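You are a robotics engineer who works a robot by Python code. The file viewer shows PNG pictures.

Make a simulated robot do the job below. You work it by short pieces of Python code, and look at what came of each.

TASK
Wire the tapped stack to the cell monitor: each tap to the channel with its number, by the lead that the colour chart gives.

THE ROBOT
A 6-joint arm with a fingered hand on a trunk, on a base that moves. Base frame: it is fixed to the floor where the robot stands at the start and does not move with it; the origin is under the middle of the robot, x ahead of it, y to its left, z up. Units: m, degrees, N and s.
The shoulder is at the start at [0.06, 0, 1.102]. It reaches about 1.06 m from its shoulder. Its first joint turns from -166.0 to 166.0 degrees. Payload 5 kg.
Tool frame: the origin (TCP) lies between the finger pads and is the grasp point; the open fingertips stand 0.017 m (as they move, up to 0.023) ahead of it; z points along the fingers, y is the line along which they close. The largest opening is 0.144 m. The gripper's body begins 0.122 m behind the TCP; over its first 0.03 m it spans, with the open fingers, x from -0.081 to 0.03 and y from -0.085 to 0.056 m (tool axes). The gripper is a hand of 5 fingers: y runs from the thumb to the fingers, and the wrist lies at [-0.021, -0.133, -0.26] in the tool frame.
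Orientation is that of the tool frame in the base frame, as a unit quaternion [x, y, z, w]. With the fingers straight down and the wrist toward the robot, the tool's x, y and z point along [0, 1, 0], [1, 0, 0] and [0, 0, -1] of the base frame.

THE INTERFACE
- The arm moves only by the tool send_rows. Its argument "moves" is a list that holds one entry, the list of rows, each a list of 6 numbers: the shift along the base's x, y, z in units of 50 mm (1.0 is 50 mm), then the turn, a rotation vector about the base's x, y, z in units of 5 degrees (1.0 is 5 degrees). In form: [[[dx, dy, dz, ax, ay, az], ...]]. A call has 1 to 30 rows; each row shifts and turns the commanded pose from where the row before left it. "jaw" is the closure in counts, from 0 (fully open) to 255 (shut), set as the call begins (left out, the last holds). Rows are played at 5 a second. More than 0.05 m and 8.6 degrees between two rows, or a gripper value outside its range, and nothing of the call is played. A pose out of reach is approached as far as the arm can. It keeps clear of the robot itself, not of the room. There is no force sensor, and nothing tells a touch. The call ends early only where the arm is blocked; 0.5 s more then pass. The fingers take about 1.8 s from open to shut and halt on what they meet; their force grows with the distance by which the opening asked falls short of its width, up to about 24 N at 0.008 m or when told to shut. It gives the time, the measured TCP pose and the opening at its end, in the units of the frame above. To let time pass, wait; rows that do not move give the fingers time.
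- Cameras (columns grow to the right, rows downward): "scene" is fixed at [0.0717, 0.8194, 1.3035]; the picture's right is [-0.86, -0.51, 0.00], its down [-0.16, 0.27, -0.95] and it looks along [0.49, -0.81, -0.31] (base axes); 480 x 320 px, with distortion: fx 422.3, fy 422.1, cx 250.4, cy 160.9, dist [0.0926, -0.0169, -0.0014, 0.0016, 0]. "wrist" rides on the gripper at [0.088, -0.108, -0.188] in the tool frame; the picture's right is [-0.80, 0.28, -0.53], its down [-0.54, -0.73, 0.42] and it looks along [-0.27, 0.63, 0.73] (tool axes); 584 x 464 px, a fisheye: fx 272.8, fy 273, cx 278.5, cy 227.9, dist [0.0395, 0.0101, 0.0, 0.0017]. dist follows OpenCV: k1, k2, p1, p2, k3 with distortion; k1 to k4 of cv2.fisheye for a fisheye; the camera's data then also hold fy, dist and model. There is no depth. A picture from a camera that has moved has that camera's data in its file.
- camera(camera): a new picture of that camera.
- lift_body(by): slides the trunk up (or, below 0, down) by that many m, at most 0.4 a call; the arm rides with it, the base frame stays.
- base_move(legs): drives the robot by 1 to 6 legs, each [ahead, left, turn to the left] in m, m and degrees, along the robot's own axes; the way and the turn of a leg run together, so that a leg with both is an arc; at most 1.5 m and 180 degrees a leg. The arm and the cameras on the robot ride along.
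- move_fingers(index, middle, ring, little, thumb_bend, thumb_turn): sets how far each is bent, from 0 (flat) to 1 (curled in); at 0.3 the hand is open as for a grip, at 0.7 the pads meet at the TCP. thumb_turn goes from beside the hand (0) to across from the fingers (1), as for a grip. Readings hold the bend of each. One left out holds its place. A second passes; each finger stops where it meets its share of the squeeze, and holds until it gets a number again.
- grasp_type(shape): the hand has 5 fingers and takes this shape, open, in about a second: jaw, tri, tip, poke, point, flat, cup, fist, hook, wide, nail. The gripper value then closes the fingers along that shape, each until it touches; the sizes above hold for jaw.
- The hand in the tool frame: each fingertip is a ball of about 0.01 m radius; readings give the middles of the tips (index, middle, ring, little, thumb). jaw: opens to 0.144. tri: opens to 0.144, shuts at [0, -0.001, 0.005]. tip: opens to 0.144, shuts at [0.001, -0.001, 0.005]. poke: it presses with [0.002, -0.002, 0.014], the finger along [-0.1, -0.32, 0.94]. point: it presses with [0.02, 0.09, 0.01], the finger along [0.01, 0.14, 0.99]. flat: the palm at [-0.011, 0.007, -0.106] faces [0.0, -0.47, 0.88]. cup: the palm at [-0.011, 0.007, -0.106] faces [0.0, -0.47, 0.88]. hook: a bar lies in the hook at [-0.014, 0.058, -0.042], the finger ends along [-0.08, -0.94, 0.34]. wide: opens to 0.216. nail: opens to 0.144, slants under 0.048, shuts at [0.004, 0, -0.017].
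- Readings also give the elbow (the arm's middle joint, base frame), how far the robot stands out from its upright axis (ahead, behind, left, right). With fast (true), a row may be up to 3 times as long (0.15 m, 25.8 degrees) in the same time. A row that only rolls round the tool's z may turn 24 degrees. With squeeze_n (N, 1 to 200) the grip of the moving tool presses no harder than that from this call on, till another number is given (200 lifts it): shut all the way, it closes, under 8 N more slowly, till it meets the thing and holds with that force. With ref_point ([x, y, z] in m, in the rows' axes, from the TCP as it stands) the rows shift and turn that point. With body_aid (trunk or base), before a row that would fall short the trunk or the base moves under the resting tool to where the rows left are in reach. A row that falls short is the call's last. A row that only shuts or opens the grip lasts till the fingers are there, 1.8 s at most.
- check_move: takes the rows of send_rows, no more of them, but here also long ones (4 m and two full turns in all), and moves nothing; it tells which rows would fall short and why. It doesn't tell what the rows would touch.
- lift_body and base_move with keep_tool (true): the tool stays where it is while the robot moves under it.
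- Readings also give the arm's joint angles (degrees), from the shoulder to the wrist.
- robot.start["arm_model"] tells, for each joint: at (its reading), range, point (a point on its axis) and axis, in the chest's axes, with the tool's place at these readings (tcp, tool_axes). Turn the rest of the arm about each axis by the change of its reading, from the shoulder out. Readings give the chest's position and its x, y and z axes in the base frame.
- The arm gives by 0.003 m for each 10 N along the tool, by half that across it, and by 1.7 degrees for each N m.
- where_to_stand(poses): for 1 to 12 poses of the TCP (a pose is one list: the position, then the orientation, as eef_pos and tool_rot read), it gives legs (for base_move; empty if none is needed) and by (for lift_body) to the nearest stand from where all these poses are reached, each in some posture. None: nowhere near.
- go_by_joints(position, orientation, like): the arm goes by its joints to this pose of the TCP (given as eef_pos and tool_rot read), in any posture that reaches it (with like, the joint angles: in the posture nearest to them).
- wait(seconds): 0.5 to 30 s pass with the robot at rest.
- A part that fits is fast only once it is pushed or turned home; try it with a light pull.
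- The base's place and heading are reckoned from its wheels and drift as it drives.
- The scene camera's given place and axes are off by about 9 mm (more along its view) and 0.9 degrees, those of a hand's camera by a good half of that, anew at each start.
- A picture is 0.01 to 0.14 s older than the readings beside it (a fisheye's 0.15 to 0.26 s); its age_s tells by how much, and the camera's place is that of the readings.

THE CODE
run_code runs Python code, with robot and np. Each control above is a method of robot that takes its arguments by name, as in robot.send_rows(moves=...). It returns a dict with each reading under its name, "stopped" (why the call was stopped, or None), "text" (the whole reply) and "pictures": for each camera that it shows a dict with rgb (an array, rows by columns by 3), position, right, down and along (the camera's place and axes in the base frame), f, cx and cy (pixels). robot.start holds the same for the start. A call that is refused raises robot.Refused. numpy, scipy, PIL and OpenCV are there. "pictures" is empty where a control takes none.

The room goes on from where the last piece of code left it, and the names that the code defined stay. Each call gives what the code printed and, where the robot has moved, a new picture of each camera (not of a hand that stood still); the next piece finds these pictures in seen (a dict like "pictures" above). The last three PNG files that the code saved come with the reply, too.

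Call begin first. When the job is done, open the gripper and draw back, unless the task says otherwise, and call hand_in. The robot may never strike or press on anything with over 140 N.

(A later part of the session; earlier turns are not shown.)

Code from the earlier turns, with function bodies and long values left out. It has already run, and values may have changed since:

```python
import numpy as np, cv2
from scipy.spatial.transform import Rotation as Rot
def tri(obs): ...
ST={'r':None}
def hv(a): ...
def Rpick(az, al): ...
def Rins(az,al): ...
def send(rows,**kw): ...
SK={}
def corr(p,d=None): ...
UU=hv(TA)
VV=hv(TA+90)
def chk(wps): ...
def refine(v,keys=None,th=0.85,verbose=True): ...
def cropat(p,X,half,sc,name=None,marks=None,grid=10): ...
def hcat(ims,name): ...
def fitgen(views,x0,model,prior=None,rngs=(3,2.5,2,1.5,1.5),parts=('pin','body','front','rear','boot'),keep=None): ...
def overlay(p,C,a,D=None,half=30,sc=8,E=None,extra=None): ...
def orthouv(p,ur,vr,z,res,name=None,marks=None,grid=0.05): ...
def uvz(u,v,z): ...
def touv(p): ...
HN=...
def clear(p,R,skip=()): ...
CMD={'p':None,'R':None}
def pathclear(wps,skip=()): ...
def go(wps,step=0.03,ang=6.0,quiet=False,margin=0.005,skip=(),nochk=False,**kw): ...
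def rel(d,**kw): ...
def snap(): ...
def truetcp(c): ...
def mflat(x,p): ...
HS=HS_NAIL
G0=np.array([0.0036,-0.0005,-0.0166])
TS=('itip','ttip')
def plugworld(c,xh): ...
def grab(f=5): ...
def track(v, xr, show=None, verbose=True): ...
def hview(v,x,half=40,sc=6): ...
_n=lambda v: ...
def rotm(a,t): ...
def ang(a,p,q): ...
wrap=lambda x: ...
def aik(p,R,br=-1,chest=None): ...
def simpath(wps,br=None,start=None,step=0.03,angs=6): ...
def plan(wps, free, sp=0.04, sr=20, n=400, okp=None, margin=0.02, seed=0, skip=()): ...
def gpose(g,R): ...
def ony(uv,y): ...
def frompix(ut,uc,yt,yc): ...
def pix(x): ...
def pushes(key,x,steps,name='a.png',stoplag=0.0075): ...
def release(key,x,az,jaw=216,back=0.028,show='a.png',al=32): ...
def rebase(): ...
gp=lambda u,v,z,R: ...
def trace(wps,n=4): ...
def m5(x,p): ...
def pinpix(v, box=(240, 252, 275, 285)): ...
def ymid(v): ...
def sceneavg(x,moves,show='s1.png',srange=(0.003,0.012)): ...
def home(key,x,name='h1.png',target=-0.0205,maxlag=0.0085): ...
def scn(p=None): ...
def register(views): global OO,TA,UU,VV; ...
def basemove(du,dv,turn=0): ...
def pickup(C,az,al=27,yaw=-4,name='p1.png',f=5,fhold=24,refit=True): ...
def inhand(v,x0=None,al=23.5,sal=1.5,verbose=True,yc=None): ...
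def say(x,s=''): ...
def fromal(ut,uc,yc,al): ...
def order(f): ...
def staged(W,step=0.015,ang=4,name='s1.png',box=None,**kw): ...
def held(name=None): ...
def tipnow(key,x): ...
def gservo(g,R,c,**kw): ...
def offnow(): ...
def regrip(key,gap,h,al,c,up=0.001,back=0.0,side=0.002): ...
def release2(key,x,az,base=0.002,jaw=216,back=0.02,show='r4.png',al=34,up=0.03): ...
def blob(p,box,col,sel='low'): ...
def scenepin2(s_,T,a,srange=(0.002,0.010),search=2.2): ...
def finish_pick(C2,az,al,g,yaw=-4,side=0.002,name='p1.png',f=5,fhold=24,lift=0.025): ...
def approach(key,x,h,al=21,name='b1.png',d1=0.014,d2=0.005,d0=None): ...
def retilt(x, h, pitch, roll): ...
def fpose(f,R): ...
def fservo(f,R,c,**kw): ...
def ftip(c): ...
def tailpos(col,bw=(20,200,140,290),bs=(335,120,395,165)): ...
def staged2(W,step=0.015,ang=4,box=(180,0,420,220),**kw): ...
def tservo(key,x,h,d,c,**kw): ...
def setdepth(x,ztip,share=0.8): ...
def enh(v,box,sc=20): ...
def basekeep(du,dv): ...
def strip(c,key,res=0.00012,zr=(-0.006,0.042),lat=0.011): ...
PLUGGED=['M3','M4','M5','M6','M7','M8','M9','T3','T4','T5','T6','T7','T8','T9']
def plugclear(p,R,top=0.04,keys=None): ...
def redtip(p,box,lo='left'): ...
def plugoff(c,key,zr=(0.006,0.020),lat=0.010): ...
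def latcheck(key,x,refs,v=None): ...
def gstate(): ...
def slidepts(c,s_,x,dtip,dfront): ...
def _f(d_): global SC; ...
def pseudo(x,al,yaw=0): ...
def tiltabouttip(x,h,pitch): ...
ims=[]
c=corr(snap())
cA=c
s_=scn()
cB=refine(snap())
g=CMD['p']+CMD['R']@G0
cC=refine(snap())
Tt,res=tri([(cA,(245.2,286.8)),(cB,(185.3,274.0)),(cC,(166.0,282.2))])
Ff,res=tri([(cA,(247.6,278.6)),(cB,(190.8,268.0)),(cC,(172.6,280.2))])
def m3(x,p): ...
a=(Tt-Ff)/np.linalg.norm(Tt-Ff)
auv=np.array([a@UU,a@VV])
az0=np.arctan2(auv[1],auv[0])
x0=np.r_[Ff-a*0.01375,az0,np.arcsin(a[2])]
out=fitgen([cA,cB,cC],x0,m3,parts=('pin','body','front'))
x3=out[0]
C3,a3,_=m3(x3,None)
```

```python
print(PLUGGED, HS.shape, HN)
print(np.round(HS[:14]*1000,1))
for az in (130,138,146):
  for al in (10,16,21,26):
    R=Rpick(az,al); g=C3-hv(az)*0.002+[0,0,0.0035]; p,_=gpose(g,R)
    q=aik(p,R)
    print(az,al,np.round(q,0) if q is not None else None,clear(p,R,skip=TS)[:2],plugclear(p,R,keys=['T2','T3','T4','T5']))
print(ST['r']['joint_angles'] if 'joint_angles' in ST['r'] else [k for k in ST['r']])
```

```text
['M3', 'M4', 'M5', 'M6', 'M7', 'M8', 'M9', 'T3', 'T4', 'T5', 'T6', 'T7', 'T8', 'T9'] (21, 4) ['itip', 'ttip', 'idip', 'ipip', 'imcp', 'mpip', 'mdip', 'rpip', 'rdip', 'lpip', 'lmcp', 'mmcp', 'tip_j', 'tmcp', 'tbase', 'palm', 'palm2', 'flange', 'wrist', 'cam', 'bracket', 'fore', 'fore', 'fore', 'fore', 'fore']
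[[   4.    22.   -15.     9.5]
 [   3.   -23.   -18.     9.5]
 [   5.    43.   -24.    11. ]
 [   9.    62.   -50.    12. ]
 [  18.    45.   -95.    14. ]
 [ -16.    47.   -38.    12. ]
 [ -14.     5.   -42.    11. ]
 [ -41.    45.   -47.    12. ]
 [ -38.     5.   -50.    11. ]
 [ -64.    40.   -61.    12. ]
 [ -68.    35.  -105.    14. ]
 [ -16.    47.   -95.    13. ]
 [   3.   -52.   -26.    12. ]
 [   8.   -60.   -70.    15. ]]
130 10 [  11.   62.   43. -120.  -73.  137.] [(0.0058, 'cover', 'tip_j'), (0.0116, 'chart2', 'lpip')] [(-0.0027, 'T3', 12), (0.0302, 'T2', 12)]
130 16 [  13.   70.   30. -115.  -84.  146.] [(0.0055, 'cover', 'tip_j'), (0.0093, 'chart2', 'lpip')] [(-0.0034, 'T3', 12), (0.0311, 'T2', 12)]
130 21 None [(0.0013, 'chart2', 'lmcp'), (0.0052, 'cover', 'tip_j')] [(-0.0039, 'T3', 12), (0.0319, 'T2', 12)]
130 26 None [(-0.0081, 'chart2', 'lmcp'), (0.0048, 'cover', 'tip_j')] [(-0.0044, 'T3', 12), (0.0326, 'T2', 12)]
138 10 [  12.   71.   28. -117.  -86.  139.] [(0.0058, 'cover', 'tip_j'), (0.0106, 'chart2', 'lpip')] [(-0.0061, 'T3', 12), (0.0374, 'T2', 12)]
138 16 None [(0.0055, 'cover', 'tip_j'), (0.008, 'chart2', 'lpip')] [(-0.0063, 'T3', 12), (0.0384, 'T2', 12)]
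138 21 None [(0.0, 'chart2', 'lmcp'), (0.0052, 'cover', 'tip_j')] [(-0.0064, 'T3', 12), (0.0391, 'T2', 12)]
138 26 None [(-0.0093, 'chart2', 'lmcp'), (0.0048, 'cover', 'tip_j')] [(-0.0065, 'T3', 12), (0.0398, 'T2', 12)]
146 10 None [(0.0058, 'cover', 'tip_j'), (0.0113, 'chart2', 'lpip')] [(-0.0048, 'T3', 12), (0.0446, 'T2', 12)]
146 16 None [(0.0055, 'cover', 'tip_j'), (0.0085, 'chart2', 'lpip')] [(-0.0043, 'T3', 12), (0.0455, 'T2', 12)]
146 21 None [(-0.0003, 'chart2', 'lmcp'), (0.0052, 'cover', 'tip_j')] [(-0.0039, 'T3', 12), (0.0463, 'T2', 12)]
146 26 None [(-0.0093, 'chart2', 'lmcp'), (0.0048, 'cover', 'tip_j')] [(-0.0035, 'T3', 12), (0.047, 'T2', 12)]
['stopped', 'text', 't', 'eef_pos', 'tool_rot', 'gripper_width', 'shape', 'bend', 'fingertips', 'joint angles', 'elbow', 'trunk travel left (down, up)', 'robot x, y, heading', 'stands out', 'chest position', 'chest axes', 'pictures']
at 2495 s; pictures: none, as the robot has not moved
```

```python
PLUGGED=sorted(set(PLUGGED+['T2','M2','M1']))
def chartclear(p,R):
    Pw=p+HS[:,:3]@R.T; W_=np.array([touv(q) for q in Pw]); d=((0.88+0.36*(W_[:,2]-0.852))-W_[:,0])/np.hypot(1,0.36)-HS[:,3]; d[W_[:,2]-HS[:,3]>1.16]=1
    return round(float(d.min()),4),HN[int(d.argmin())]
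def Rpk(az,al,roll):
    R=Rpick(az,al); return Rot.from_rotvec(hv(az)*roll,degrees=True).as_matrix()@R
for az in (116,120,124,128):
  for al in (18,):
   for roll in (0,10,20):
    R=Rpk(az,al,roll); g=C3-hv(az)*0.001+R[:,2]*(-0.0035); p,_=gpose(g,R)
    q=aik(p,R); th=touv(p+R@HS[12,:3]); ix=touv(p+R@HS[2,:3])
    print(az,al,roll,np.round(q,0) if q is not None else None,chartclear(p,R),plugclear(p,R,keys=['T2','T3']),np.round(th,3),np.round(ix,3))
# cable points
ims=[cropat(cB,uvz(0.77,-0.01,1.01),70,6),cropat(cC,uvz(0.77,-0.01,1.01),70,6)]
hcat(ims,'a.png')
```

```text
116 18 0 [  13.   59.   51. -119.  -66.  144.] (0.0379, 'lpip') [(0.0055, 'T3', 13), (0.0194, 'T2', 12)] [0.765 0.004 0.995] [0.837 0.066 0.994]
116 18 10 [  11.   69.   31. -126.  -82.  166.] (0.0327, 'lmcp') [(0.0077, 'T3', 12), (0.021, 'T2', 12)] [0.767 0.006 1.004] [0.838 0.067 0.986]
116 18 20 None (0.0228, 'lmcp') [(0.0093, 'T3', 12), (0.0236, 'T2', 12)] [0.77  0.009 1.012] [0.837 0.067 0.978]
120 18 0 [  13.   62.   46. -117.  -71.  145.] (0.0357, 'lpip') [(0.0031, 'T3', 13), (0.0227, 'T2', 12)] [0.767 0.002 0.995] [0.835 0.069 0.994]
120 18 10 [  11.   76.   17. -123.  -91.  169.] (0.0299, 'lmcp') [(0.0047, 'T3', 12), (0.0241, 'T2', 12)] [0.769 0.004 1.004] [0.836 0.07  0.986]
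120 18 20 None (0.0204, 'lmcp') [(0.0067, 'T3', 12), (0.0263, 'T2', 12)] [0.773 0.007 1.012] [0.836 0.069 0.978]
124 18 0 [  13.   66.   39. -116.  -77.  146.] (0.0339, 'lpip') [(0.0005, 'T3', 12), (0.0262, 'T2', 12)] [ 0.77  -0.     0.995] [0.833 0.071 0.994]
124 18 10 None (0.0275, 'lmcp') [(0.0019, 'T3', 12), (0.0273, 'T2', 12)] [0.772 0.002 1.004] [0.834 0.072 0.986]
124 18 20 None (0.0185, 'lmcp') [(0.0045, 'T3', 12), (0.0292, 'T2', 12)] [0.775 0.005 1.012] [0.834 0.072 0.978]
128 18 0 [  13.   71.   30. -114.  -85.  148.] (0.0325, 'lpip') [(-0.0024, 'T3', 12), (0.0297, 'T2', 12)] [ 0.773 -0.002  0.995] [0.831 0.073 0.994]
128 18 10 None (0.0256, 'lmcp') [(-0.0005, 'T3', 12), (0.0306, 'T2', 12)] [ 0.775 -0.     1.004] [0.831 0.074 0.986]
128 18 20 None (0.0171, 'lmcp') [(0.0027, 'T3', 12), (0.0321, 'T2', 12)] [0.778 0.003 1.012] [0.831 0.074 0.978]
at 2495 s; pictures: a.png
```

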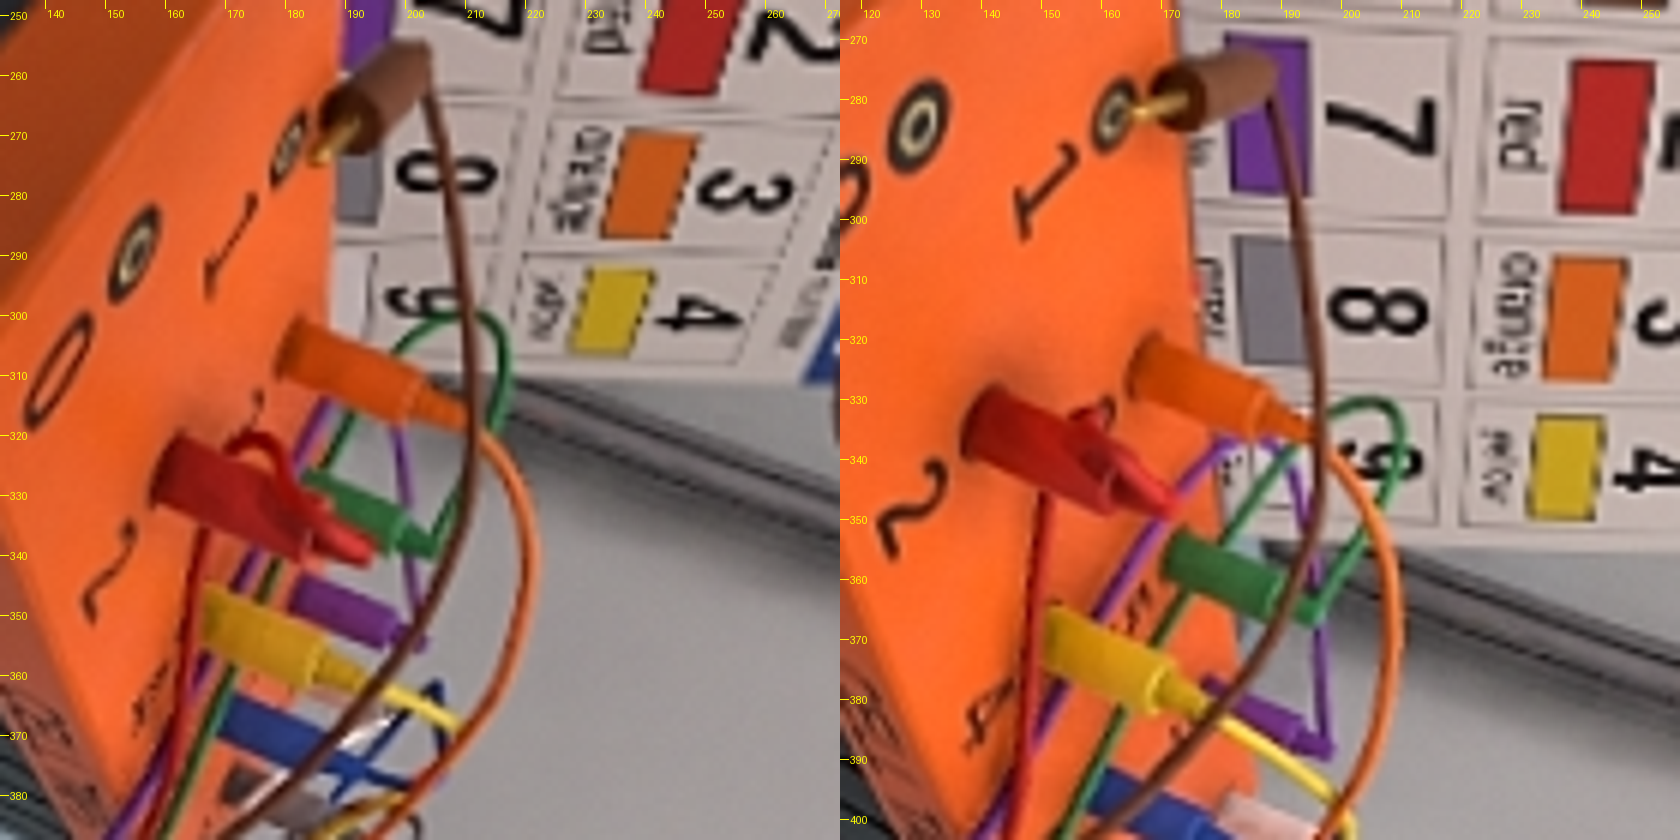

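```python
for az in (124,128,132):
  for al in (-5,-10,-15):
    R=Rpick(az,al); g=C3+a3*0.004+[0,0,0.004]; p,_=gpose(g,R)
    q=aik(p,R); th=touv(p+R@HS[12,:3]); tm=touv(p+R@HS[13,:3])
    print(az,al,np.round(q,0) if q is not None else None,chartclear(p,R),plugclear(p,R,keys=['T2','T3']),np.round(th,3),np.round(tm,3))
g=CMD['p']+CMD['R']@G0; print(touv(g))
gH=C3+a3*0.004+[0,0,0.075]
W=[gpose(g+[0,0,0.01],Rins(-70,45)),gpose((g+gH)/2+[0,0,0.02],Rins(-60,62)),gpose(gH+[0,0,0.015],Rins(-52,80))]
for p,R in W: print(np.round(aik(p,R),0),clear(p,R)[:2])
print(chk(W), pathclear(W))
```

```text
124 -5 [   7.   48.   68. -134.  -43.  125.] (0.0587, 'lpip') [(0.0092, 'T3', 12), (0.0117, 'T2', 13)] [0.762 0.005 0.997] [0.75  0.006 1.04 ]
124 -10 [   6.   45.   73. -138.  -36.  122.] (0.0637, 'lpip') [(0.0079, 'T2', 13), (0.01, 'T3', 12)] [0.762 0.006 0.997] [0.747 0.009 1.039]
124 -15 [   4.   43.   77. -142.  -29.  120.] (0.0689, 'lpip') [(0.0042, 'T2', 13), (0.0108, 'T3', 12)] [0.761 0.007 0.997] [0.744 0.012 1.038]
128 -5 [   8.   49.   66. -131.  -47.  121.] (0.058, 'lpip') [(0.0058, 'T3', 12), (0.0147, 'T2', 13)] [0.765 0.003 0.997] [0.753 0.002 1.04 ]
128 -10 [   6.   46.   71. -134.  -40.  117.] (0.0632, 'lpip') [(0.0066, 'T3', 12), (0.0106, 'T2', 13)] [0.764 0.004 0.997] [0.75  0.005 1.039]
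128 -15 [   5.   44.   75. -137.  -33.  114.] (0.0686, 'lpip') [(0.0065, 'T2', 13), (0.0073, 'T3', 12)] [0.764 0.004 0.997] [0.746 0.008 1.038]
132 -5 [   8.   50.   64. -129.  -51.  118.] (0.0576, 'lpip') [(0.0026, 'T3', 12), (0.018, 'T2', 13)] [0.768 0.001 0.997] [ 0.756 -0.001  1.04 ]
132 -10 [   7.   47.   69. -131.  -43.  113.] (0.063, 'lpip') [(0.0033, 'T3', 12), (0.0137, 'T2', 13)] [0.767 0.001 0.997] [0.752 0.002 1.039]
132 -15 [   6.   45.   74. -133.  -36.  109.] (0.0686, 'lpip') [(0.004, 'T3', 12), (0.0094, 'T2', 13)] [0.767 0.002 0.997] [0.749 0.005 1.038]
[0.7788 0.113  1.1051]
[ -16.   33.   81.  126.  -40. -144.] [(0.1138, 'chart3', 'rpip'), (0.1218, 'chart2', 'idip')]
[ -4.  32.  80. 177. -27. 158.] [(0.0939, 'chart3', 'lpip'), (0.1104, 'chart2', 'idip')]
[   6.   41.   67. -138.  -49.  128.] [(0.0642, 'chart3', 'lpip'), (0.0847, 'cover', 'itip')]
would fall short: row 2, 3 (row 2: joint 6 at its end (1 is at the shoulder); short by 0.013 m and 8.0 degrees; another posture of the arm reaches the last pose; with body_aid the robot looks for a place from which the rows are in reach) (0.0642, 'chart3', 'lpip')
at 2497 s; pictures: scene, wrist
```

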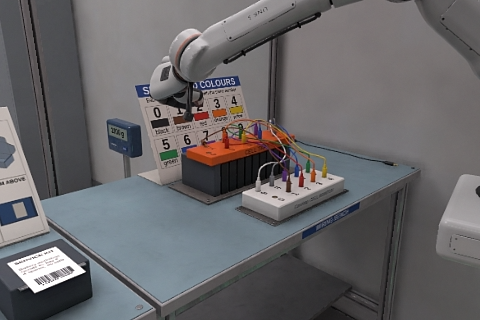

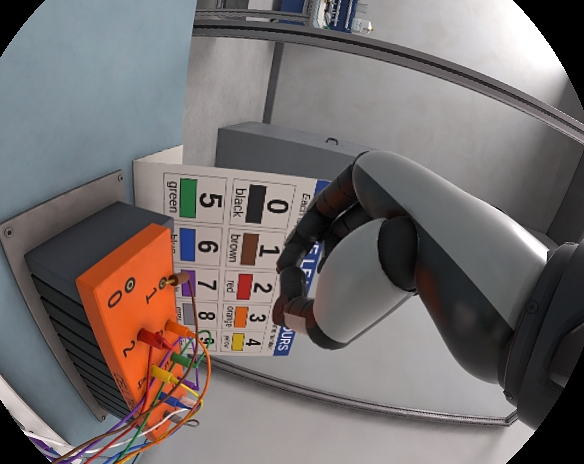

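```python
gU=uvz(0.77,0.10,1.16)
W=[gpose(gU,Rins(-70,28)),gpose(gU,Rins(-46,26)),gpose(gU,Rins(-13,28)),gpose(gU,Rins(-13,55)),gpose(uvz(0.78,0.07,1.13),Rins(-25,75)),gpose(gH+[0,0,0.015],Rins(-54,81))]
for p,R in W: print(np.round(aik(p,R),0),clear(p,R)[:2])
print(chk(W), pathclear(W))
```

```text
[ -20.   31.   86.  108.  -51. -132.] [(0.1332, 'chart3', 'ipip'), (0.1595, 'chart2', 'idip')]
[ -12.   22.  101.   61.  -23. -115.] [(0.1481, 'chart3', 'idip'), (0.1691, 'chart2', 'idip')]
[  3.  22. 101. -69. -34.  -1.] [(0.1654, 'chart3', 'itip'), (0.1716, 'cover', 'itip')]
[   4.   30.   76. -118.  -53.   74.] [(0.1594, 'chart3', 'rpip'), (0.1712, 'cover', 'itip')]
[   7.   42.   57. -124.  -70.  109.] [(0.1036, 'chart3', 'lpip'), (0.1409, 'cover', 'itip')]
[   6.   41.   67. -139.  -49.  131.] [(0.0637, 'chart3', 'lpip'), (0.0842, 'chart2', 'rpip')]
every row is in reach (0.0637, 'chart3', 'lpip')
at 2500 s; pictures: scene, wrist
```

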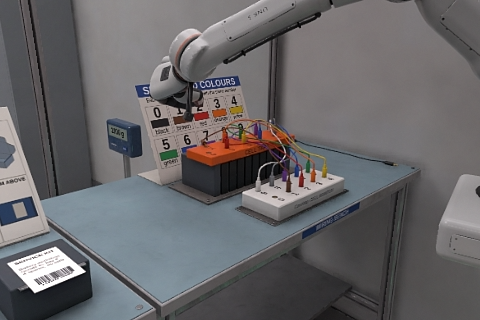

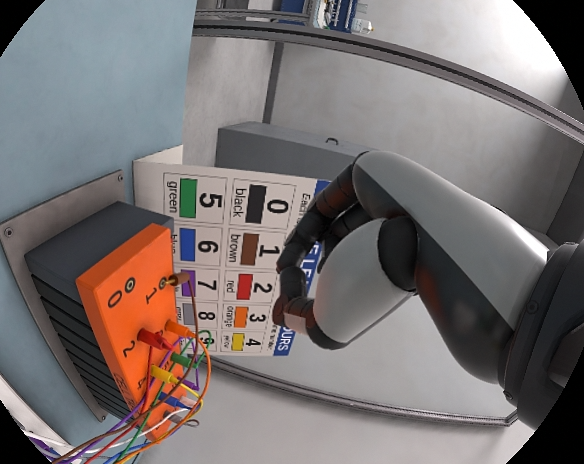

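```python
go(W[:5],step=0.03,ang=5)
send([[0]*6]*2,jaw=216)
cD=refine(snap())
go(W[5:],step=0.02,ang=5)
cE=refine(snap())
print(ST['r']['shape'],ST['r']['gripper_width'],np.round(np.array(cE['tips'])[[0,4]]*1000,1).tolist())
x3=fitgen([cB,cC,cD,cE],x3,m3,parts=('pin','body','front'))[0]
C3,a3,_=m3(x3,None); print(np.round(touv(C3),4),np.degrees(x3[3:]))
hcat([overlay(cc,C3,a3,half=40,sc=10) for cc in (cD,cE)],'a.png')
orthouv(cD,(0.66,0.86),(-0.08,0.14),0.984,0.00025,'b.png',grid=0.02)
```

```text
t 2508.8 uvz [0.7873 0.0677 1.1141] err [-0.7 -1.1 -0.8] deg 0.4 q [   6.4   42.5   57.2 -125.1  -69.6  109.4] w 0.0 clr (0.1036, 'chart3', 'lpip')
refine 1 rms 0.00 [-0.   0.3 -0. ] [-0.07 -0.01 -0.03]
t 2512.9 uvz [0.8028 0.0399 1.0556] err [ 0.4  0.4 -1.9] deg 0.1 q [   6.    41.5   66.7 -139.   -48.4  130.9] w 0.0211 clr (0.0637, 'chart3', 'lpip')
refine 1 rms 0.01 [ 0.2 -1.2  0.2] [0.24 0.07 0.06]
nail 0.0211 [[2.8, 20.8, -14.8], [2.6, -22.0, -17.7]]
[0.8012 0.0419 0.9836] [139.2636   2.4778]
at 2513 s; pictures: scene, wrist, a.png, b.png
```

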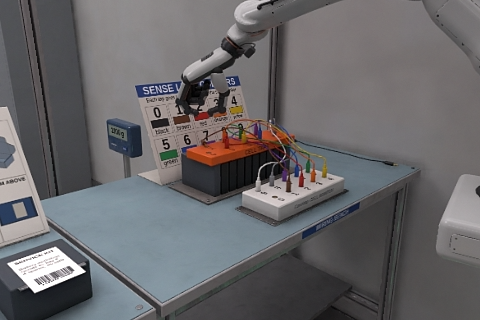

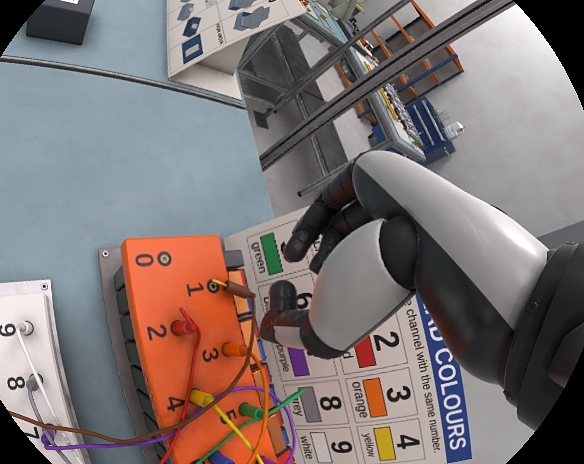

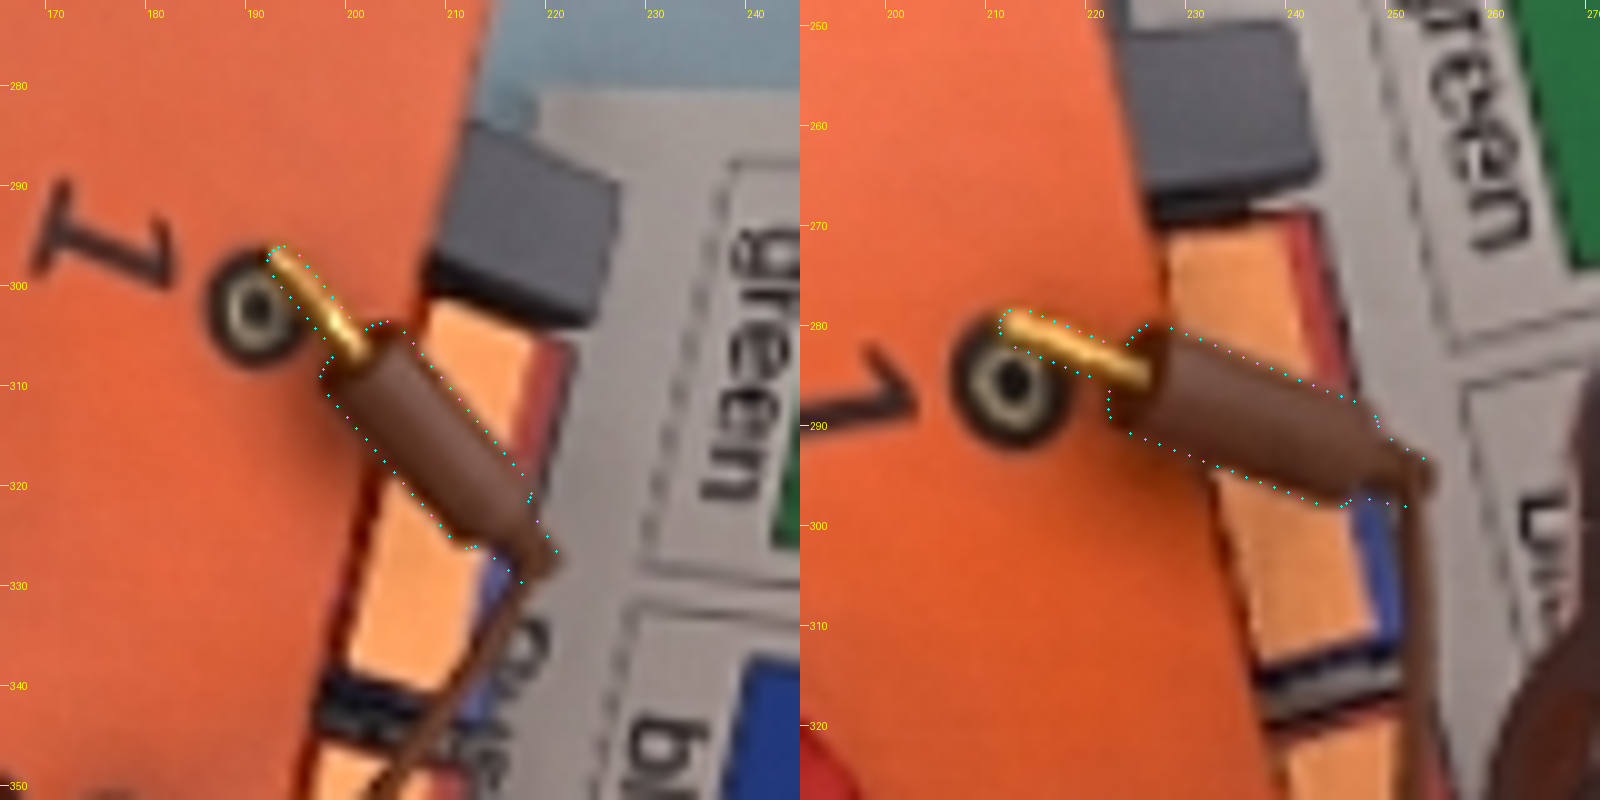

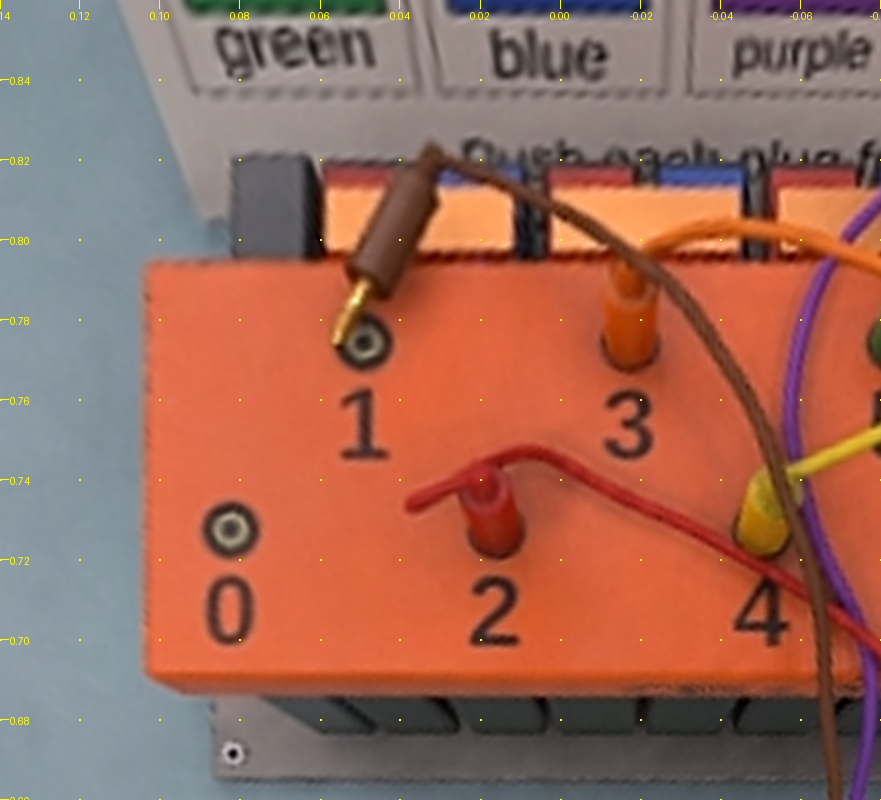

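```python
Rp=Rpick(128,-4); gP=C3+a3*0.003; gP[2]=0.9880
def gnow(c):
    tp,tR=truetcp(c); return tp+tR@G0,tR
print(plugclear(*gpose(gP,Rp),keys=['T2','T3']))
gservo(gP+[0,0,0.025],Rp,cE,step=0.012,skip=TS,margin=0)
c=refine(snap(),verbose=False); g,tR=gnow(c); print(np.round(tR.T@(g-gP)*1000,1))
gservo(gP+[0,0,0.008],Rp,c,step=0.006,skip=TS,margin=-0.002)
c=refine(snap(),verbose=False); g,tR=gnow(c); print('G-target tool mm',np.round(tR.T@(g-gP)*1000,1))
hcat([overlay(c,C3,a3,half=60,sc=7),cropat(scn(),C3,25,16)],'a.png')
```

```text
[(0.0054, 'T3', 12), (0.0166, 'T2', 13)]
t 2514.8 uvz [0.801  0.0388 0.998 ] err [-1.7 -0.5 -0.1] deg 0.3 q [   7.6   47.9   63.9 -132.4  -51.1  126.5] w 0.0211 clr (0.0341, 'cover', 'tip_j')
[ -1.4  -0.9 -25.1]
t 2516.4 uvz [0.8028 0.0398 0.9796] err [-0.6 -0.2 -1.4] deg 0.2 q [   7.7   49.3   64.2 -131.   -49.6  123.5] w 0.0211 clr (0.0167, 'cover', 'tip_j')
G-target tool mm [-0.6  0.3 -7.8]
at 2517 s; pictures: scene, wrist, a.png
```

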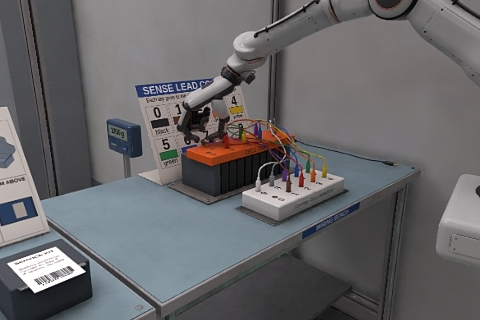

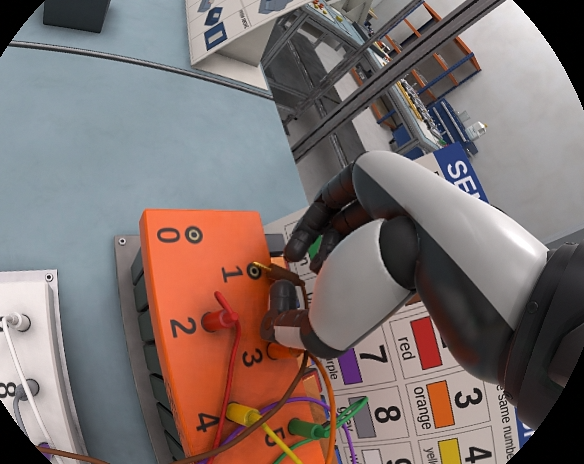

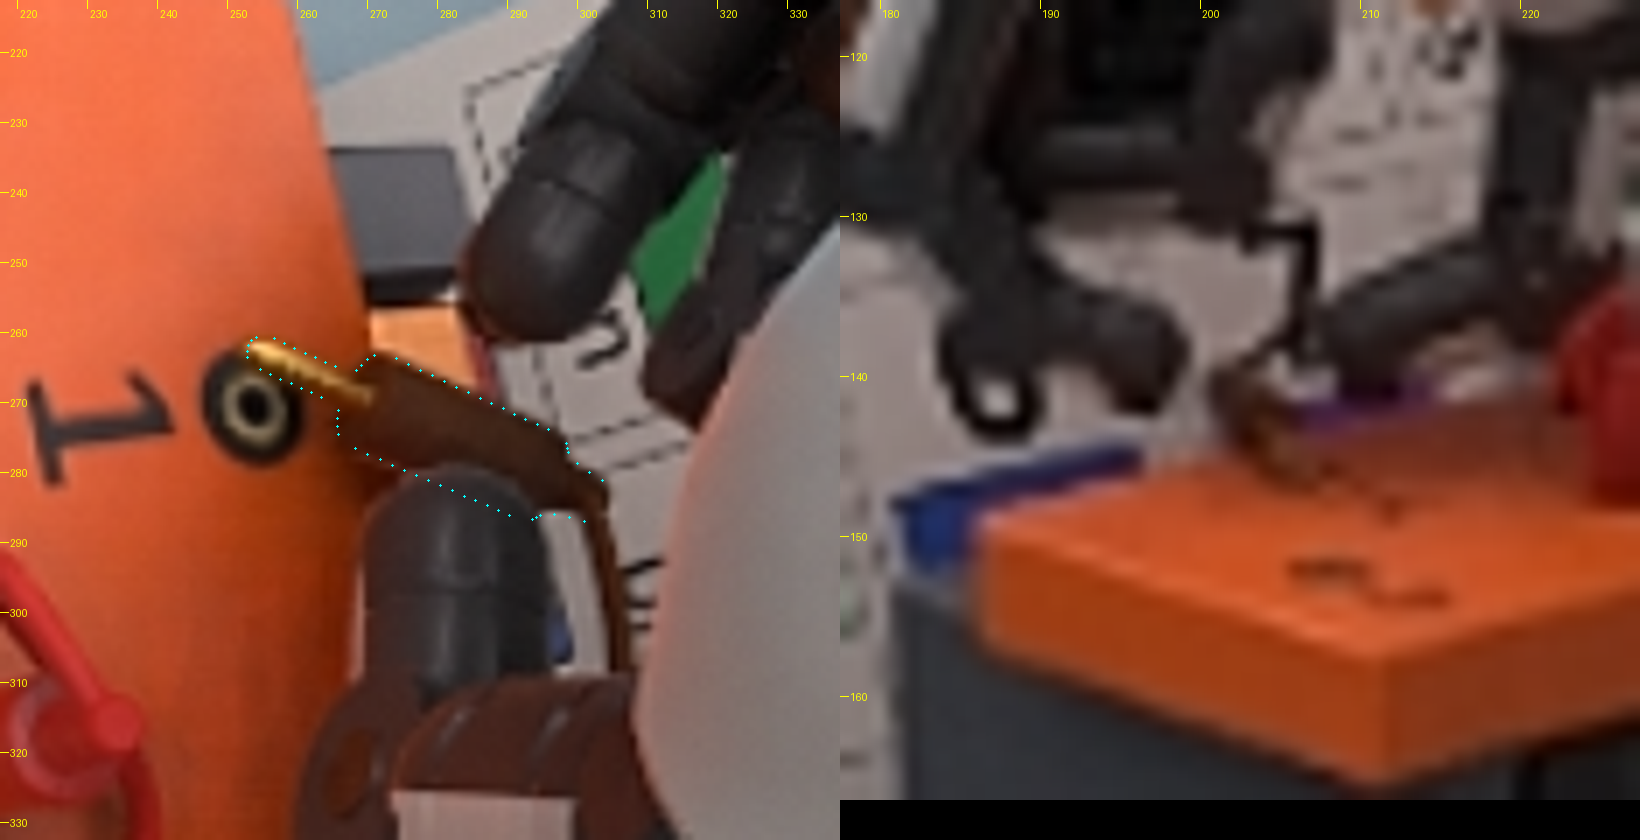

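```python
gservo(gP-Rp[:,1]*0.0005,Rp,c,step=0.003,skip=TS,margin=-0.006)
c=refine(snap(),verbose=False); g,tR=gnow(c); print('G-target tool mm',np.round(tR.T@(g-gP)*1000,1), 'z',g[2])
ims=[overlay(c,C3,a3,half=45,sc=7)]
if g[2]>0.9885:
    rel([0,0,0.9875-g[2]],step=0.002,skip=TS,nochk=True,margin=-0.006,quiet=True)
    c=refine(snap(),verbose=False); g,tR=gnow(c); print('G-target tool mm',np.round(tR.T@(g-gP)*1000,1), 'z',g[2])
c=grab(5)
ims.append(overlay(c,C3,a3,half=45,sc=7)); ims.append(cropat(scn(),C3,20,16))
hcat(ims,'a.png')
```

```text
t 2517.8 uvz [0.803  0.0387 0.9719] err [-0.  -0.8 -1.3] deg 0.3 q [   7.6   49.7   64.6 -131.5  -48.6  123.3] w 0.0211 clr (0.009, 'cover', 'tip_j')
G-target tool mm [-0.4  0.1 -0.5] z 0.9885006891317251
G-target tool mm [0.2 0.2 0.3] z 0.9877212711329295
closed 0.0077 [0.0035, 0.0126, -0.0154] [0.0034, -0.0171, -0.0187]
at 2522 s; pictures: scene, wrist, a.png
```

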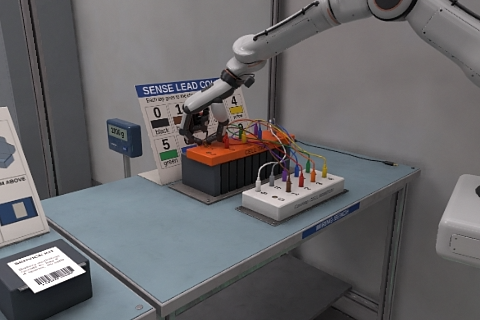

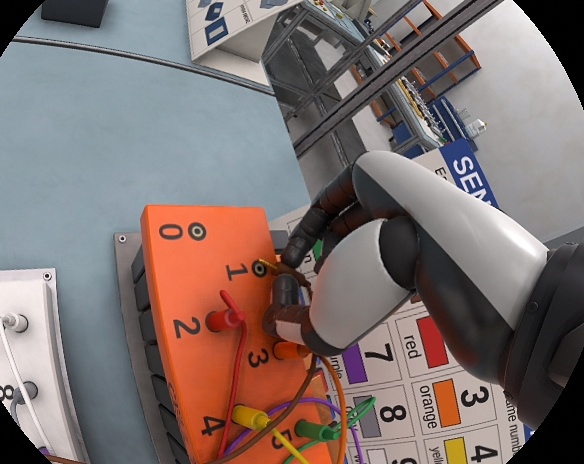

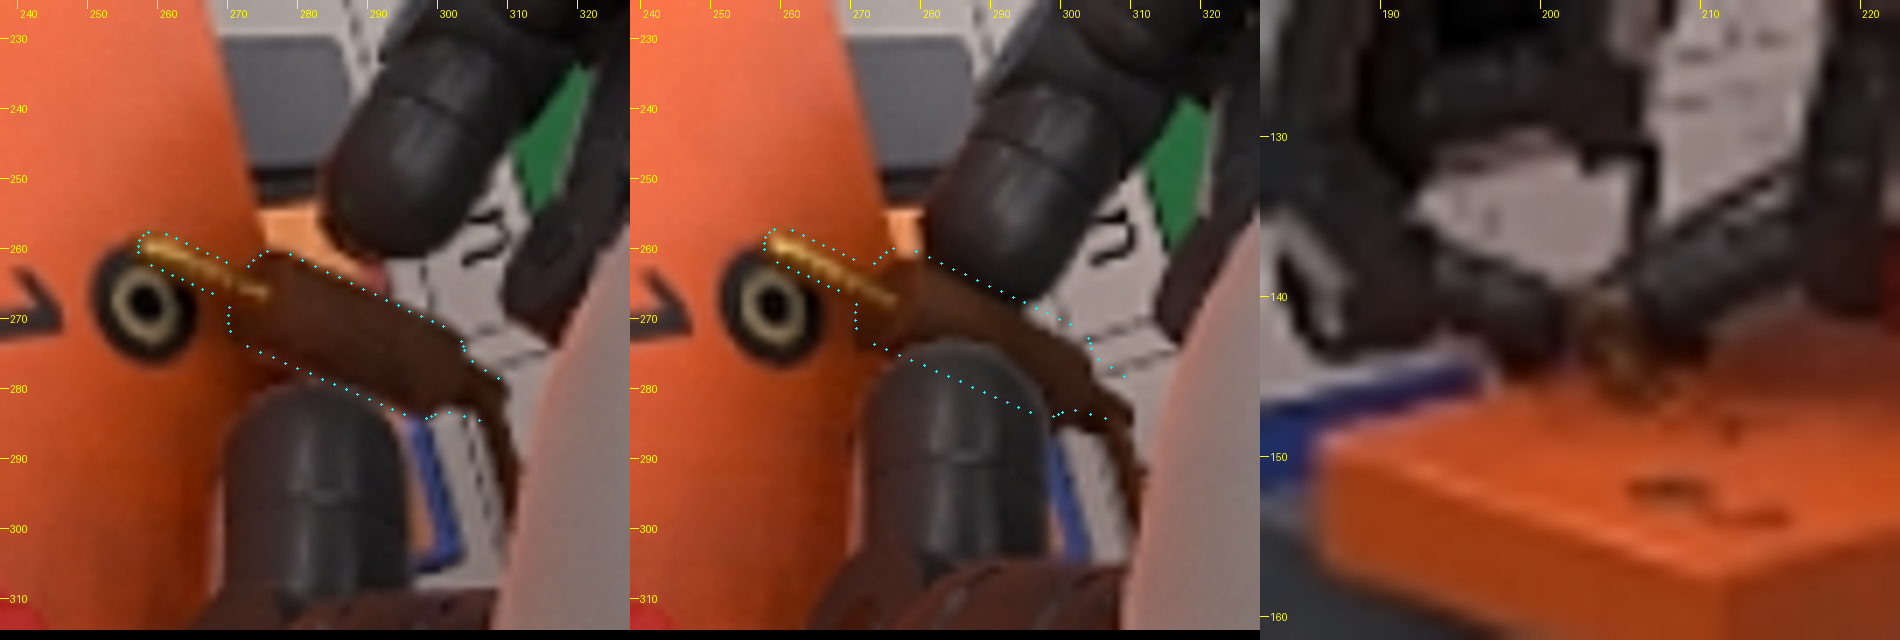

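```python
send([[0]*6]*2,jaw=255,squeeze_n=12)
rel([0,0,0.008],step=0.003,skip=TS,margin=-0.006)
v=snap(); c=refine(v,verbose=False); held()
tp,tR=truetcp(c)
xp=inhand(v,np.array([0.0005,-0.002,-0.013,np.radians(-6),np.radians(8)]),al=-6)
T,a=plugworld(c,xp); print('plug az',np.degrees(np.arctan2(a[1],a[0])),'pitch',np.degrees(np.arcsin(a[2])))
hview(v,xp,half=45,sc=10).save('a.png')
print(ST['r']['stands out'],ST['r']['robot x, y, heading'])
for az in (112,118,124,130):
    R=Rpick(az,21); p,_=gpose(uvz(0.785,0.078,0.9875),R); q=aik(p,R)
    print(az,np.round(q,0) if q is not None else None,chartclear(p,R),plugclear(p,R,keys=['T2','T3']),np.round(touv(p+R@HS[12,:3]),3))
```

```text
t 2523.5 uvz [0.8014 0.0387 0.9784] err [-1.5 -0.5 -1.8] deg 0.2 q [   7.6   48.9   64.8 -131.6  -49.1  123.8] w 0.005 clr (0.0159, 'cover', 'tip_j')
plug C [ 0.5 -1.9 -8.8] alpha -6.0 yaw 16.8 tip [ 29.9   7.1 -11.9] r -22.5 px [[262.7, 248.6], [285.8, 275.9]] res 0.33 w 0.0048
plug az 111.08509311483215 pitch 1.7731930499142563
[0.917, 0.319, 0.319, 0.319] [-0.0515, -0.1306, -0.7]
112 [  10.   54.   60. -117.  -59.  144.] (0.0551, 'lpip') [(0.0093, 'T2', 13), (0.0411, 'T3', 13)] [0.745 0.045 0.996]
118 [  10.   58.   53. -116.  -67.  145.] (0.0515, 'lpip') [(0.0107, 'T2', 13), (0.0355, 'T3', 13)] [0.749 0.041 0.996]
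124 [  10.   63.   45. -114.  -75.  146.] (0.0487, 'lpip') [(0.0135, 'T2', 12), (0.0304, 'T3', 13)] [0.753 0.038 0.996]
130 [  10.   69.   34. -112.  -85.  148.] (0.0463, 'lmcp') [(0.0152, 'T2', 12), (0.0259, 'T3', 13)] [0.757 0.034 0.996]
at 2524 s; pictures: scene, wrist, a.png
```

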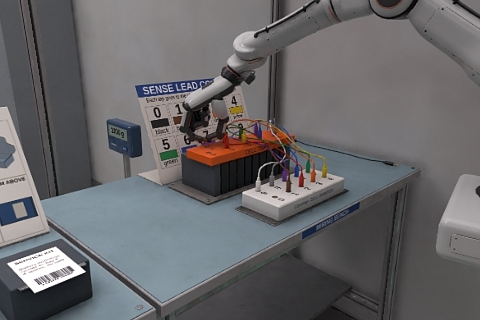

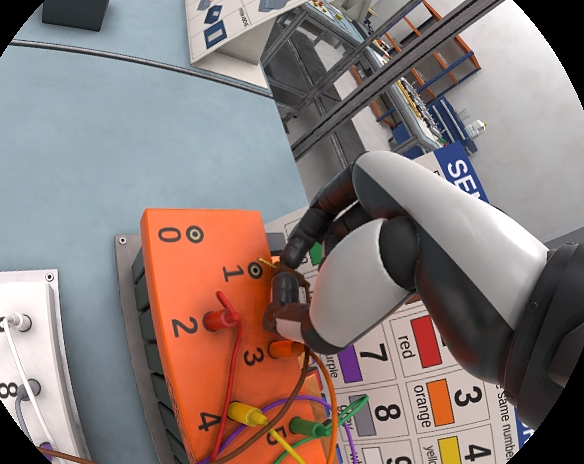

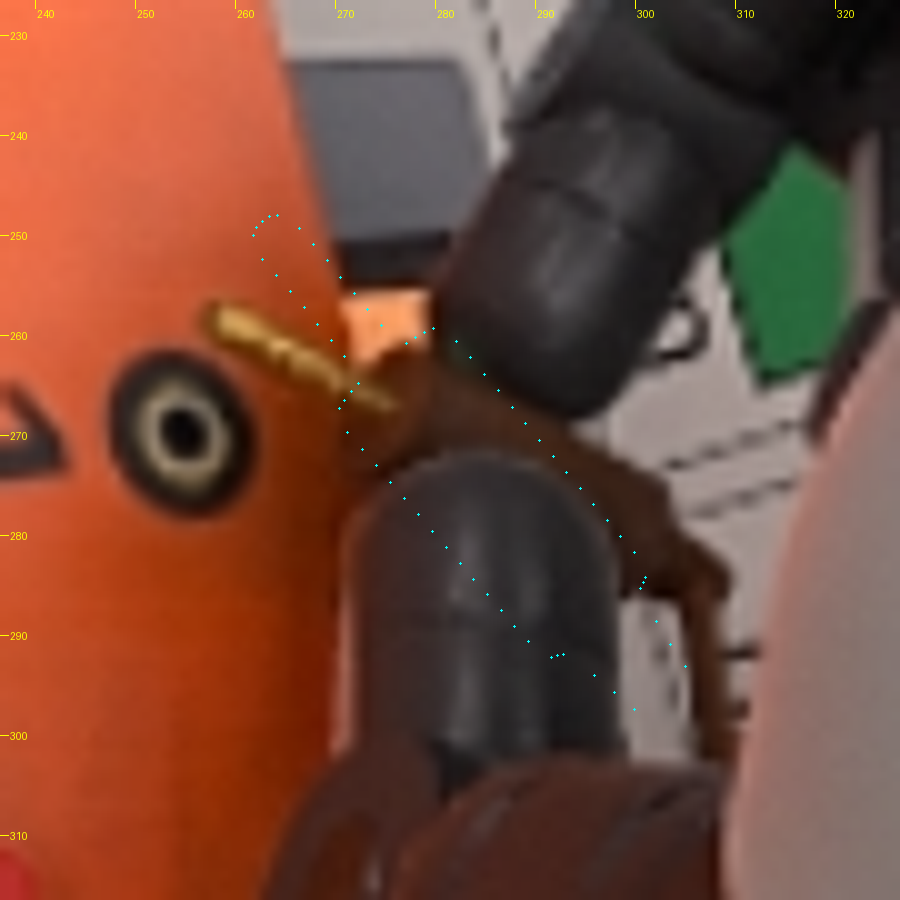

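```python
xp=inhand(v,np.array([0.0005,-0.002,-0.013,np.radians(-5),np.radians(-8)]),al=-5)
T,a=plugworld(c,xp); print('plug az',np.degrees(np.arctan2(a[1],a[0])),'pitch',np.degrees(np.arcsin(a[2])))
hview(v,xp,half=45,sc=10).save('a.png')
```

```text
plug C [  1.1  -1.9 -11.9] alpha -5.0 yaw -3.0 tip [ 31.9  -3.5 -14.6] r -25.7 px [[258.2, 256.4], [287.2, 274.5]] res 0.14 w 0.0048
plug az 130.9547900216032 pitch 0.8957552440768316
at 2524 s; pictures: a.png
```

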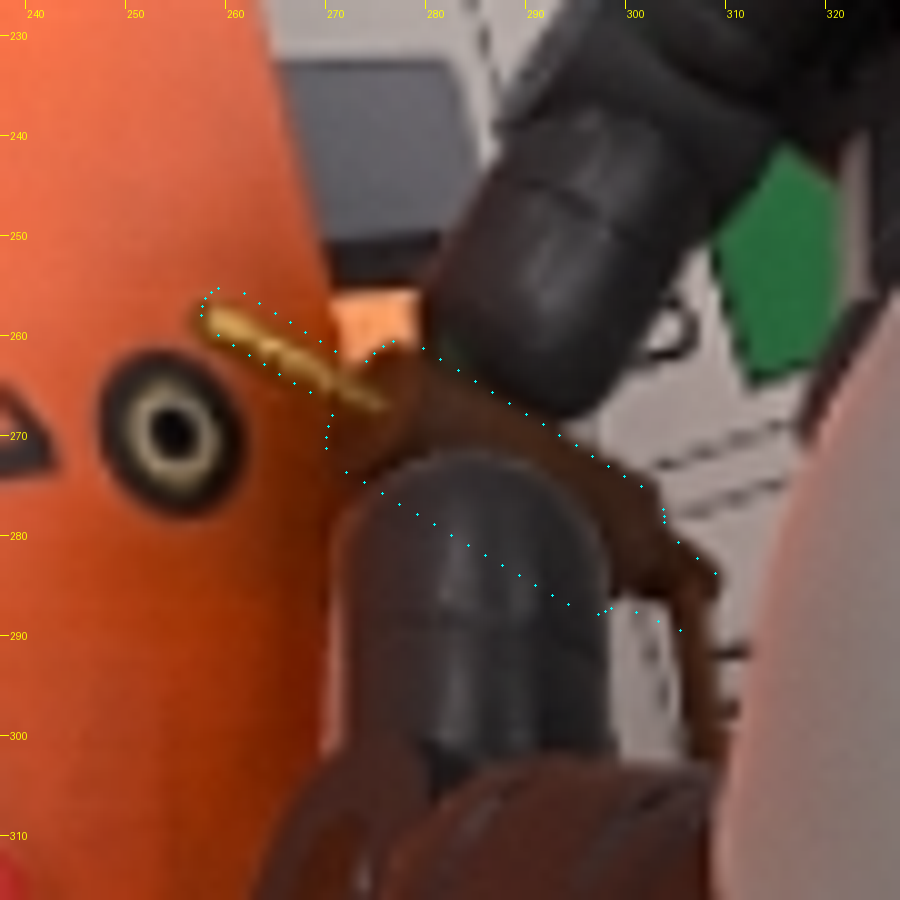

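```python
Rq=Rpick(121,-4); gQ=uvz(0.782,0.078,0.9885)
gservo(gQ+[0,0,0.008],Rq,c,step=0.006,ang=2,skip=TS,margin=-0.004); held()
v=snap(); c=refine(v,verbose=False); ims=[hview(v,xp,half=45,sc=6)]
gservo(gQ,Rq,c,step=0.003,skip=TS,margin=-0.006)
v=snap(); c=refine(v,verbose=False); g,tR=gnow(c); T,a=plugworld(c,xp); print(np.round(touv(g),4),np.round(touv(T),4),ST['r']['gripper_width'])
ims.append(hview(v,xp,half=45,sc=6)); ims.append(cropat(scn(),gQ,20,14)); hcat(ims,'a.png')
```

```text
t 2525.8 uvz [0.7868 0.0726 0.979 ] err [-0.6 -1.6 -1.4] deg 0.3 q [   3.5   45.    71.7 -137.9  -39.5  131.8] w 0.0047 clr (0.016, 'cover', 'tip_j')
t 2527.2 uvz [0.7872 0.0751 0.9738] err [0.4 0.5 0.6] deg 0.4 q [   3.5   45.5   71.8 -137.6  -38.9  131. ] w 0.0047 clr (0.0088, 'cover', 'tip_j')
[0.7832 0.0787 0.9885] [0.7615 0.0967 0.9845] 0.0047
at 2528 s; pictures: scene, wrist, a.png
```

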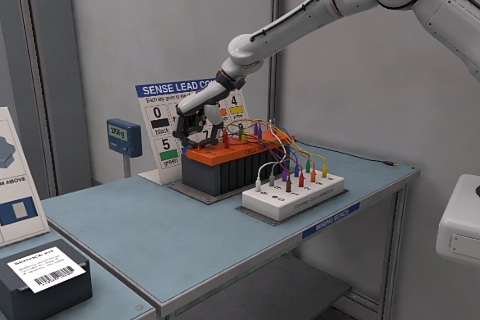

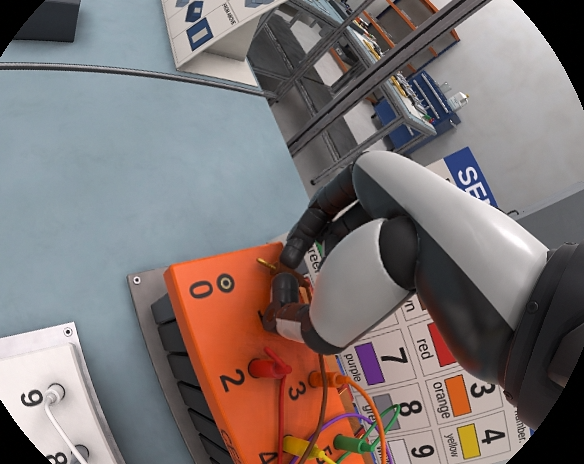

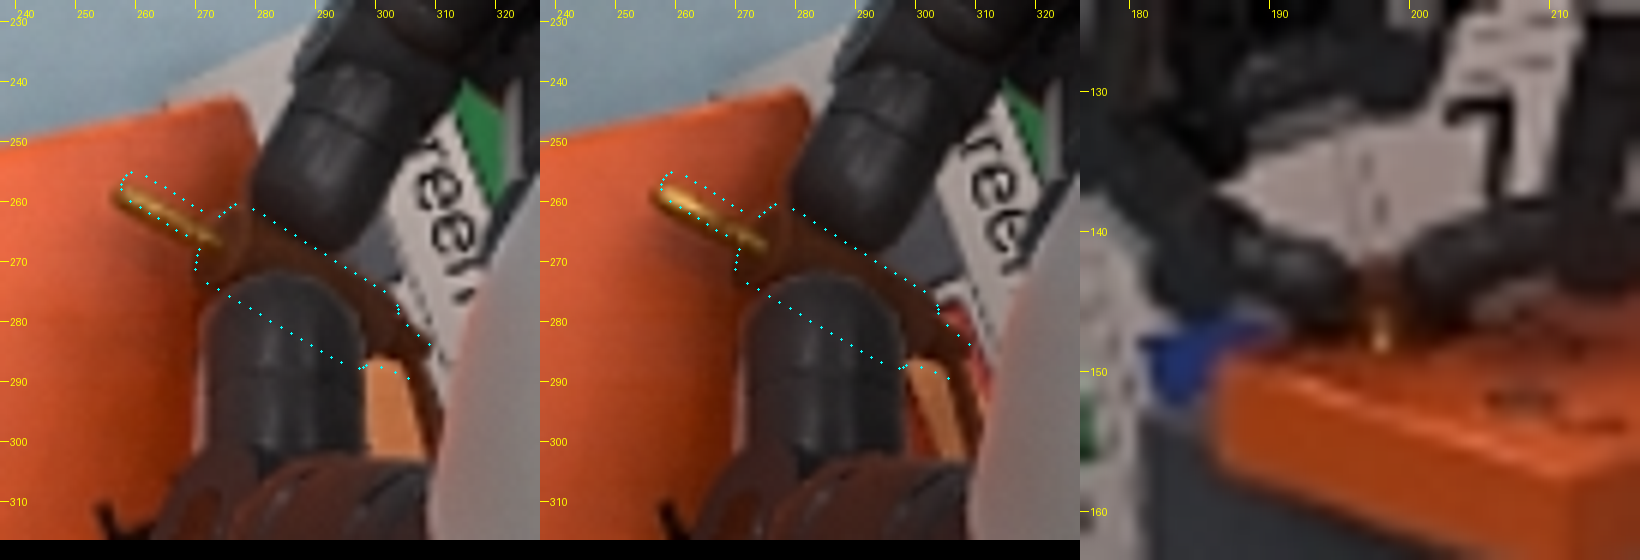

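```python
rel([0,0,-0.0005],step=0.003,skip=TS,nochk=True,margin=-0.006,quiet=True)
send([[0]*6]*2,jaw=216)
v=snap(); c=refine(v,verbose=False); ims=[hview(v,xp,half=45,sc=6)]
robot.wait(seconds=3)
v=snap(); c=refine(v,verbose=False); ims.append(hview(v,xp,half=45,sc=6))
ims.append(cropat(scn(),gQ,20,14)); hcat(ims,'a.png')
```

```text
at 2534 s; pictures: scene, wrist, a.png
```

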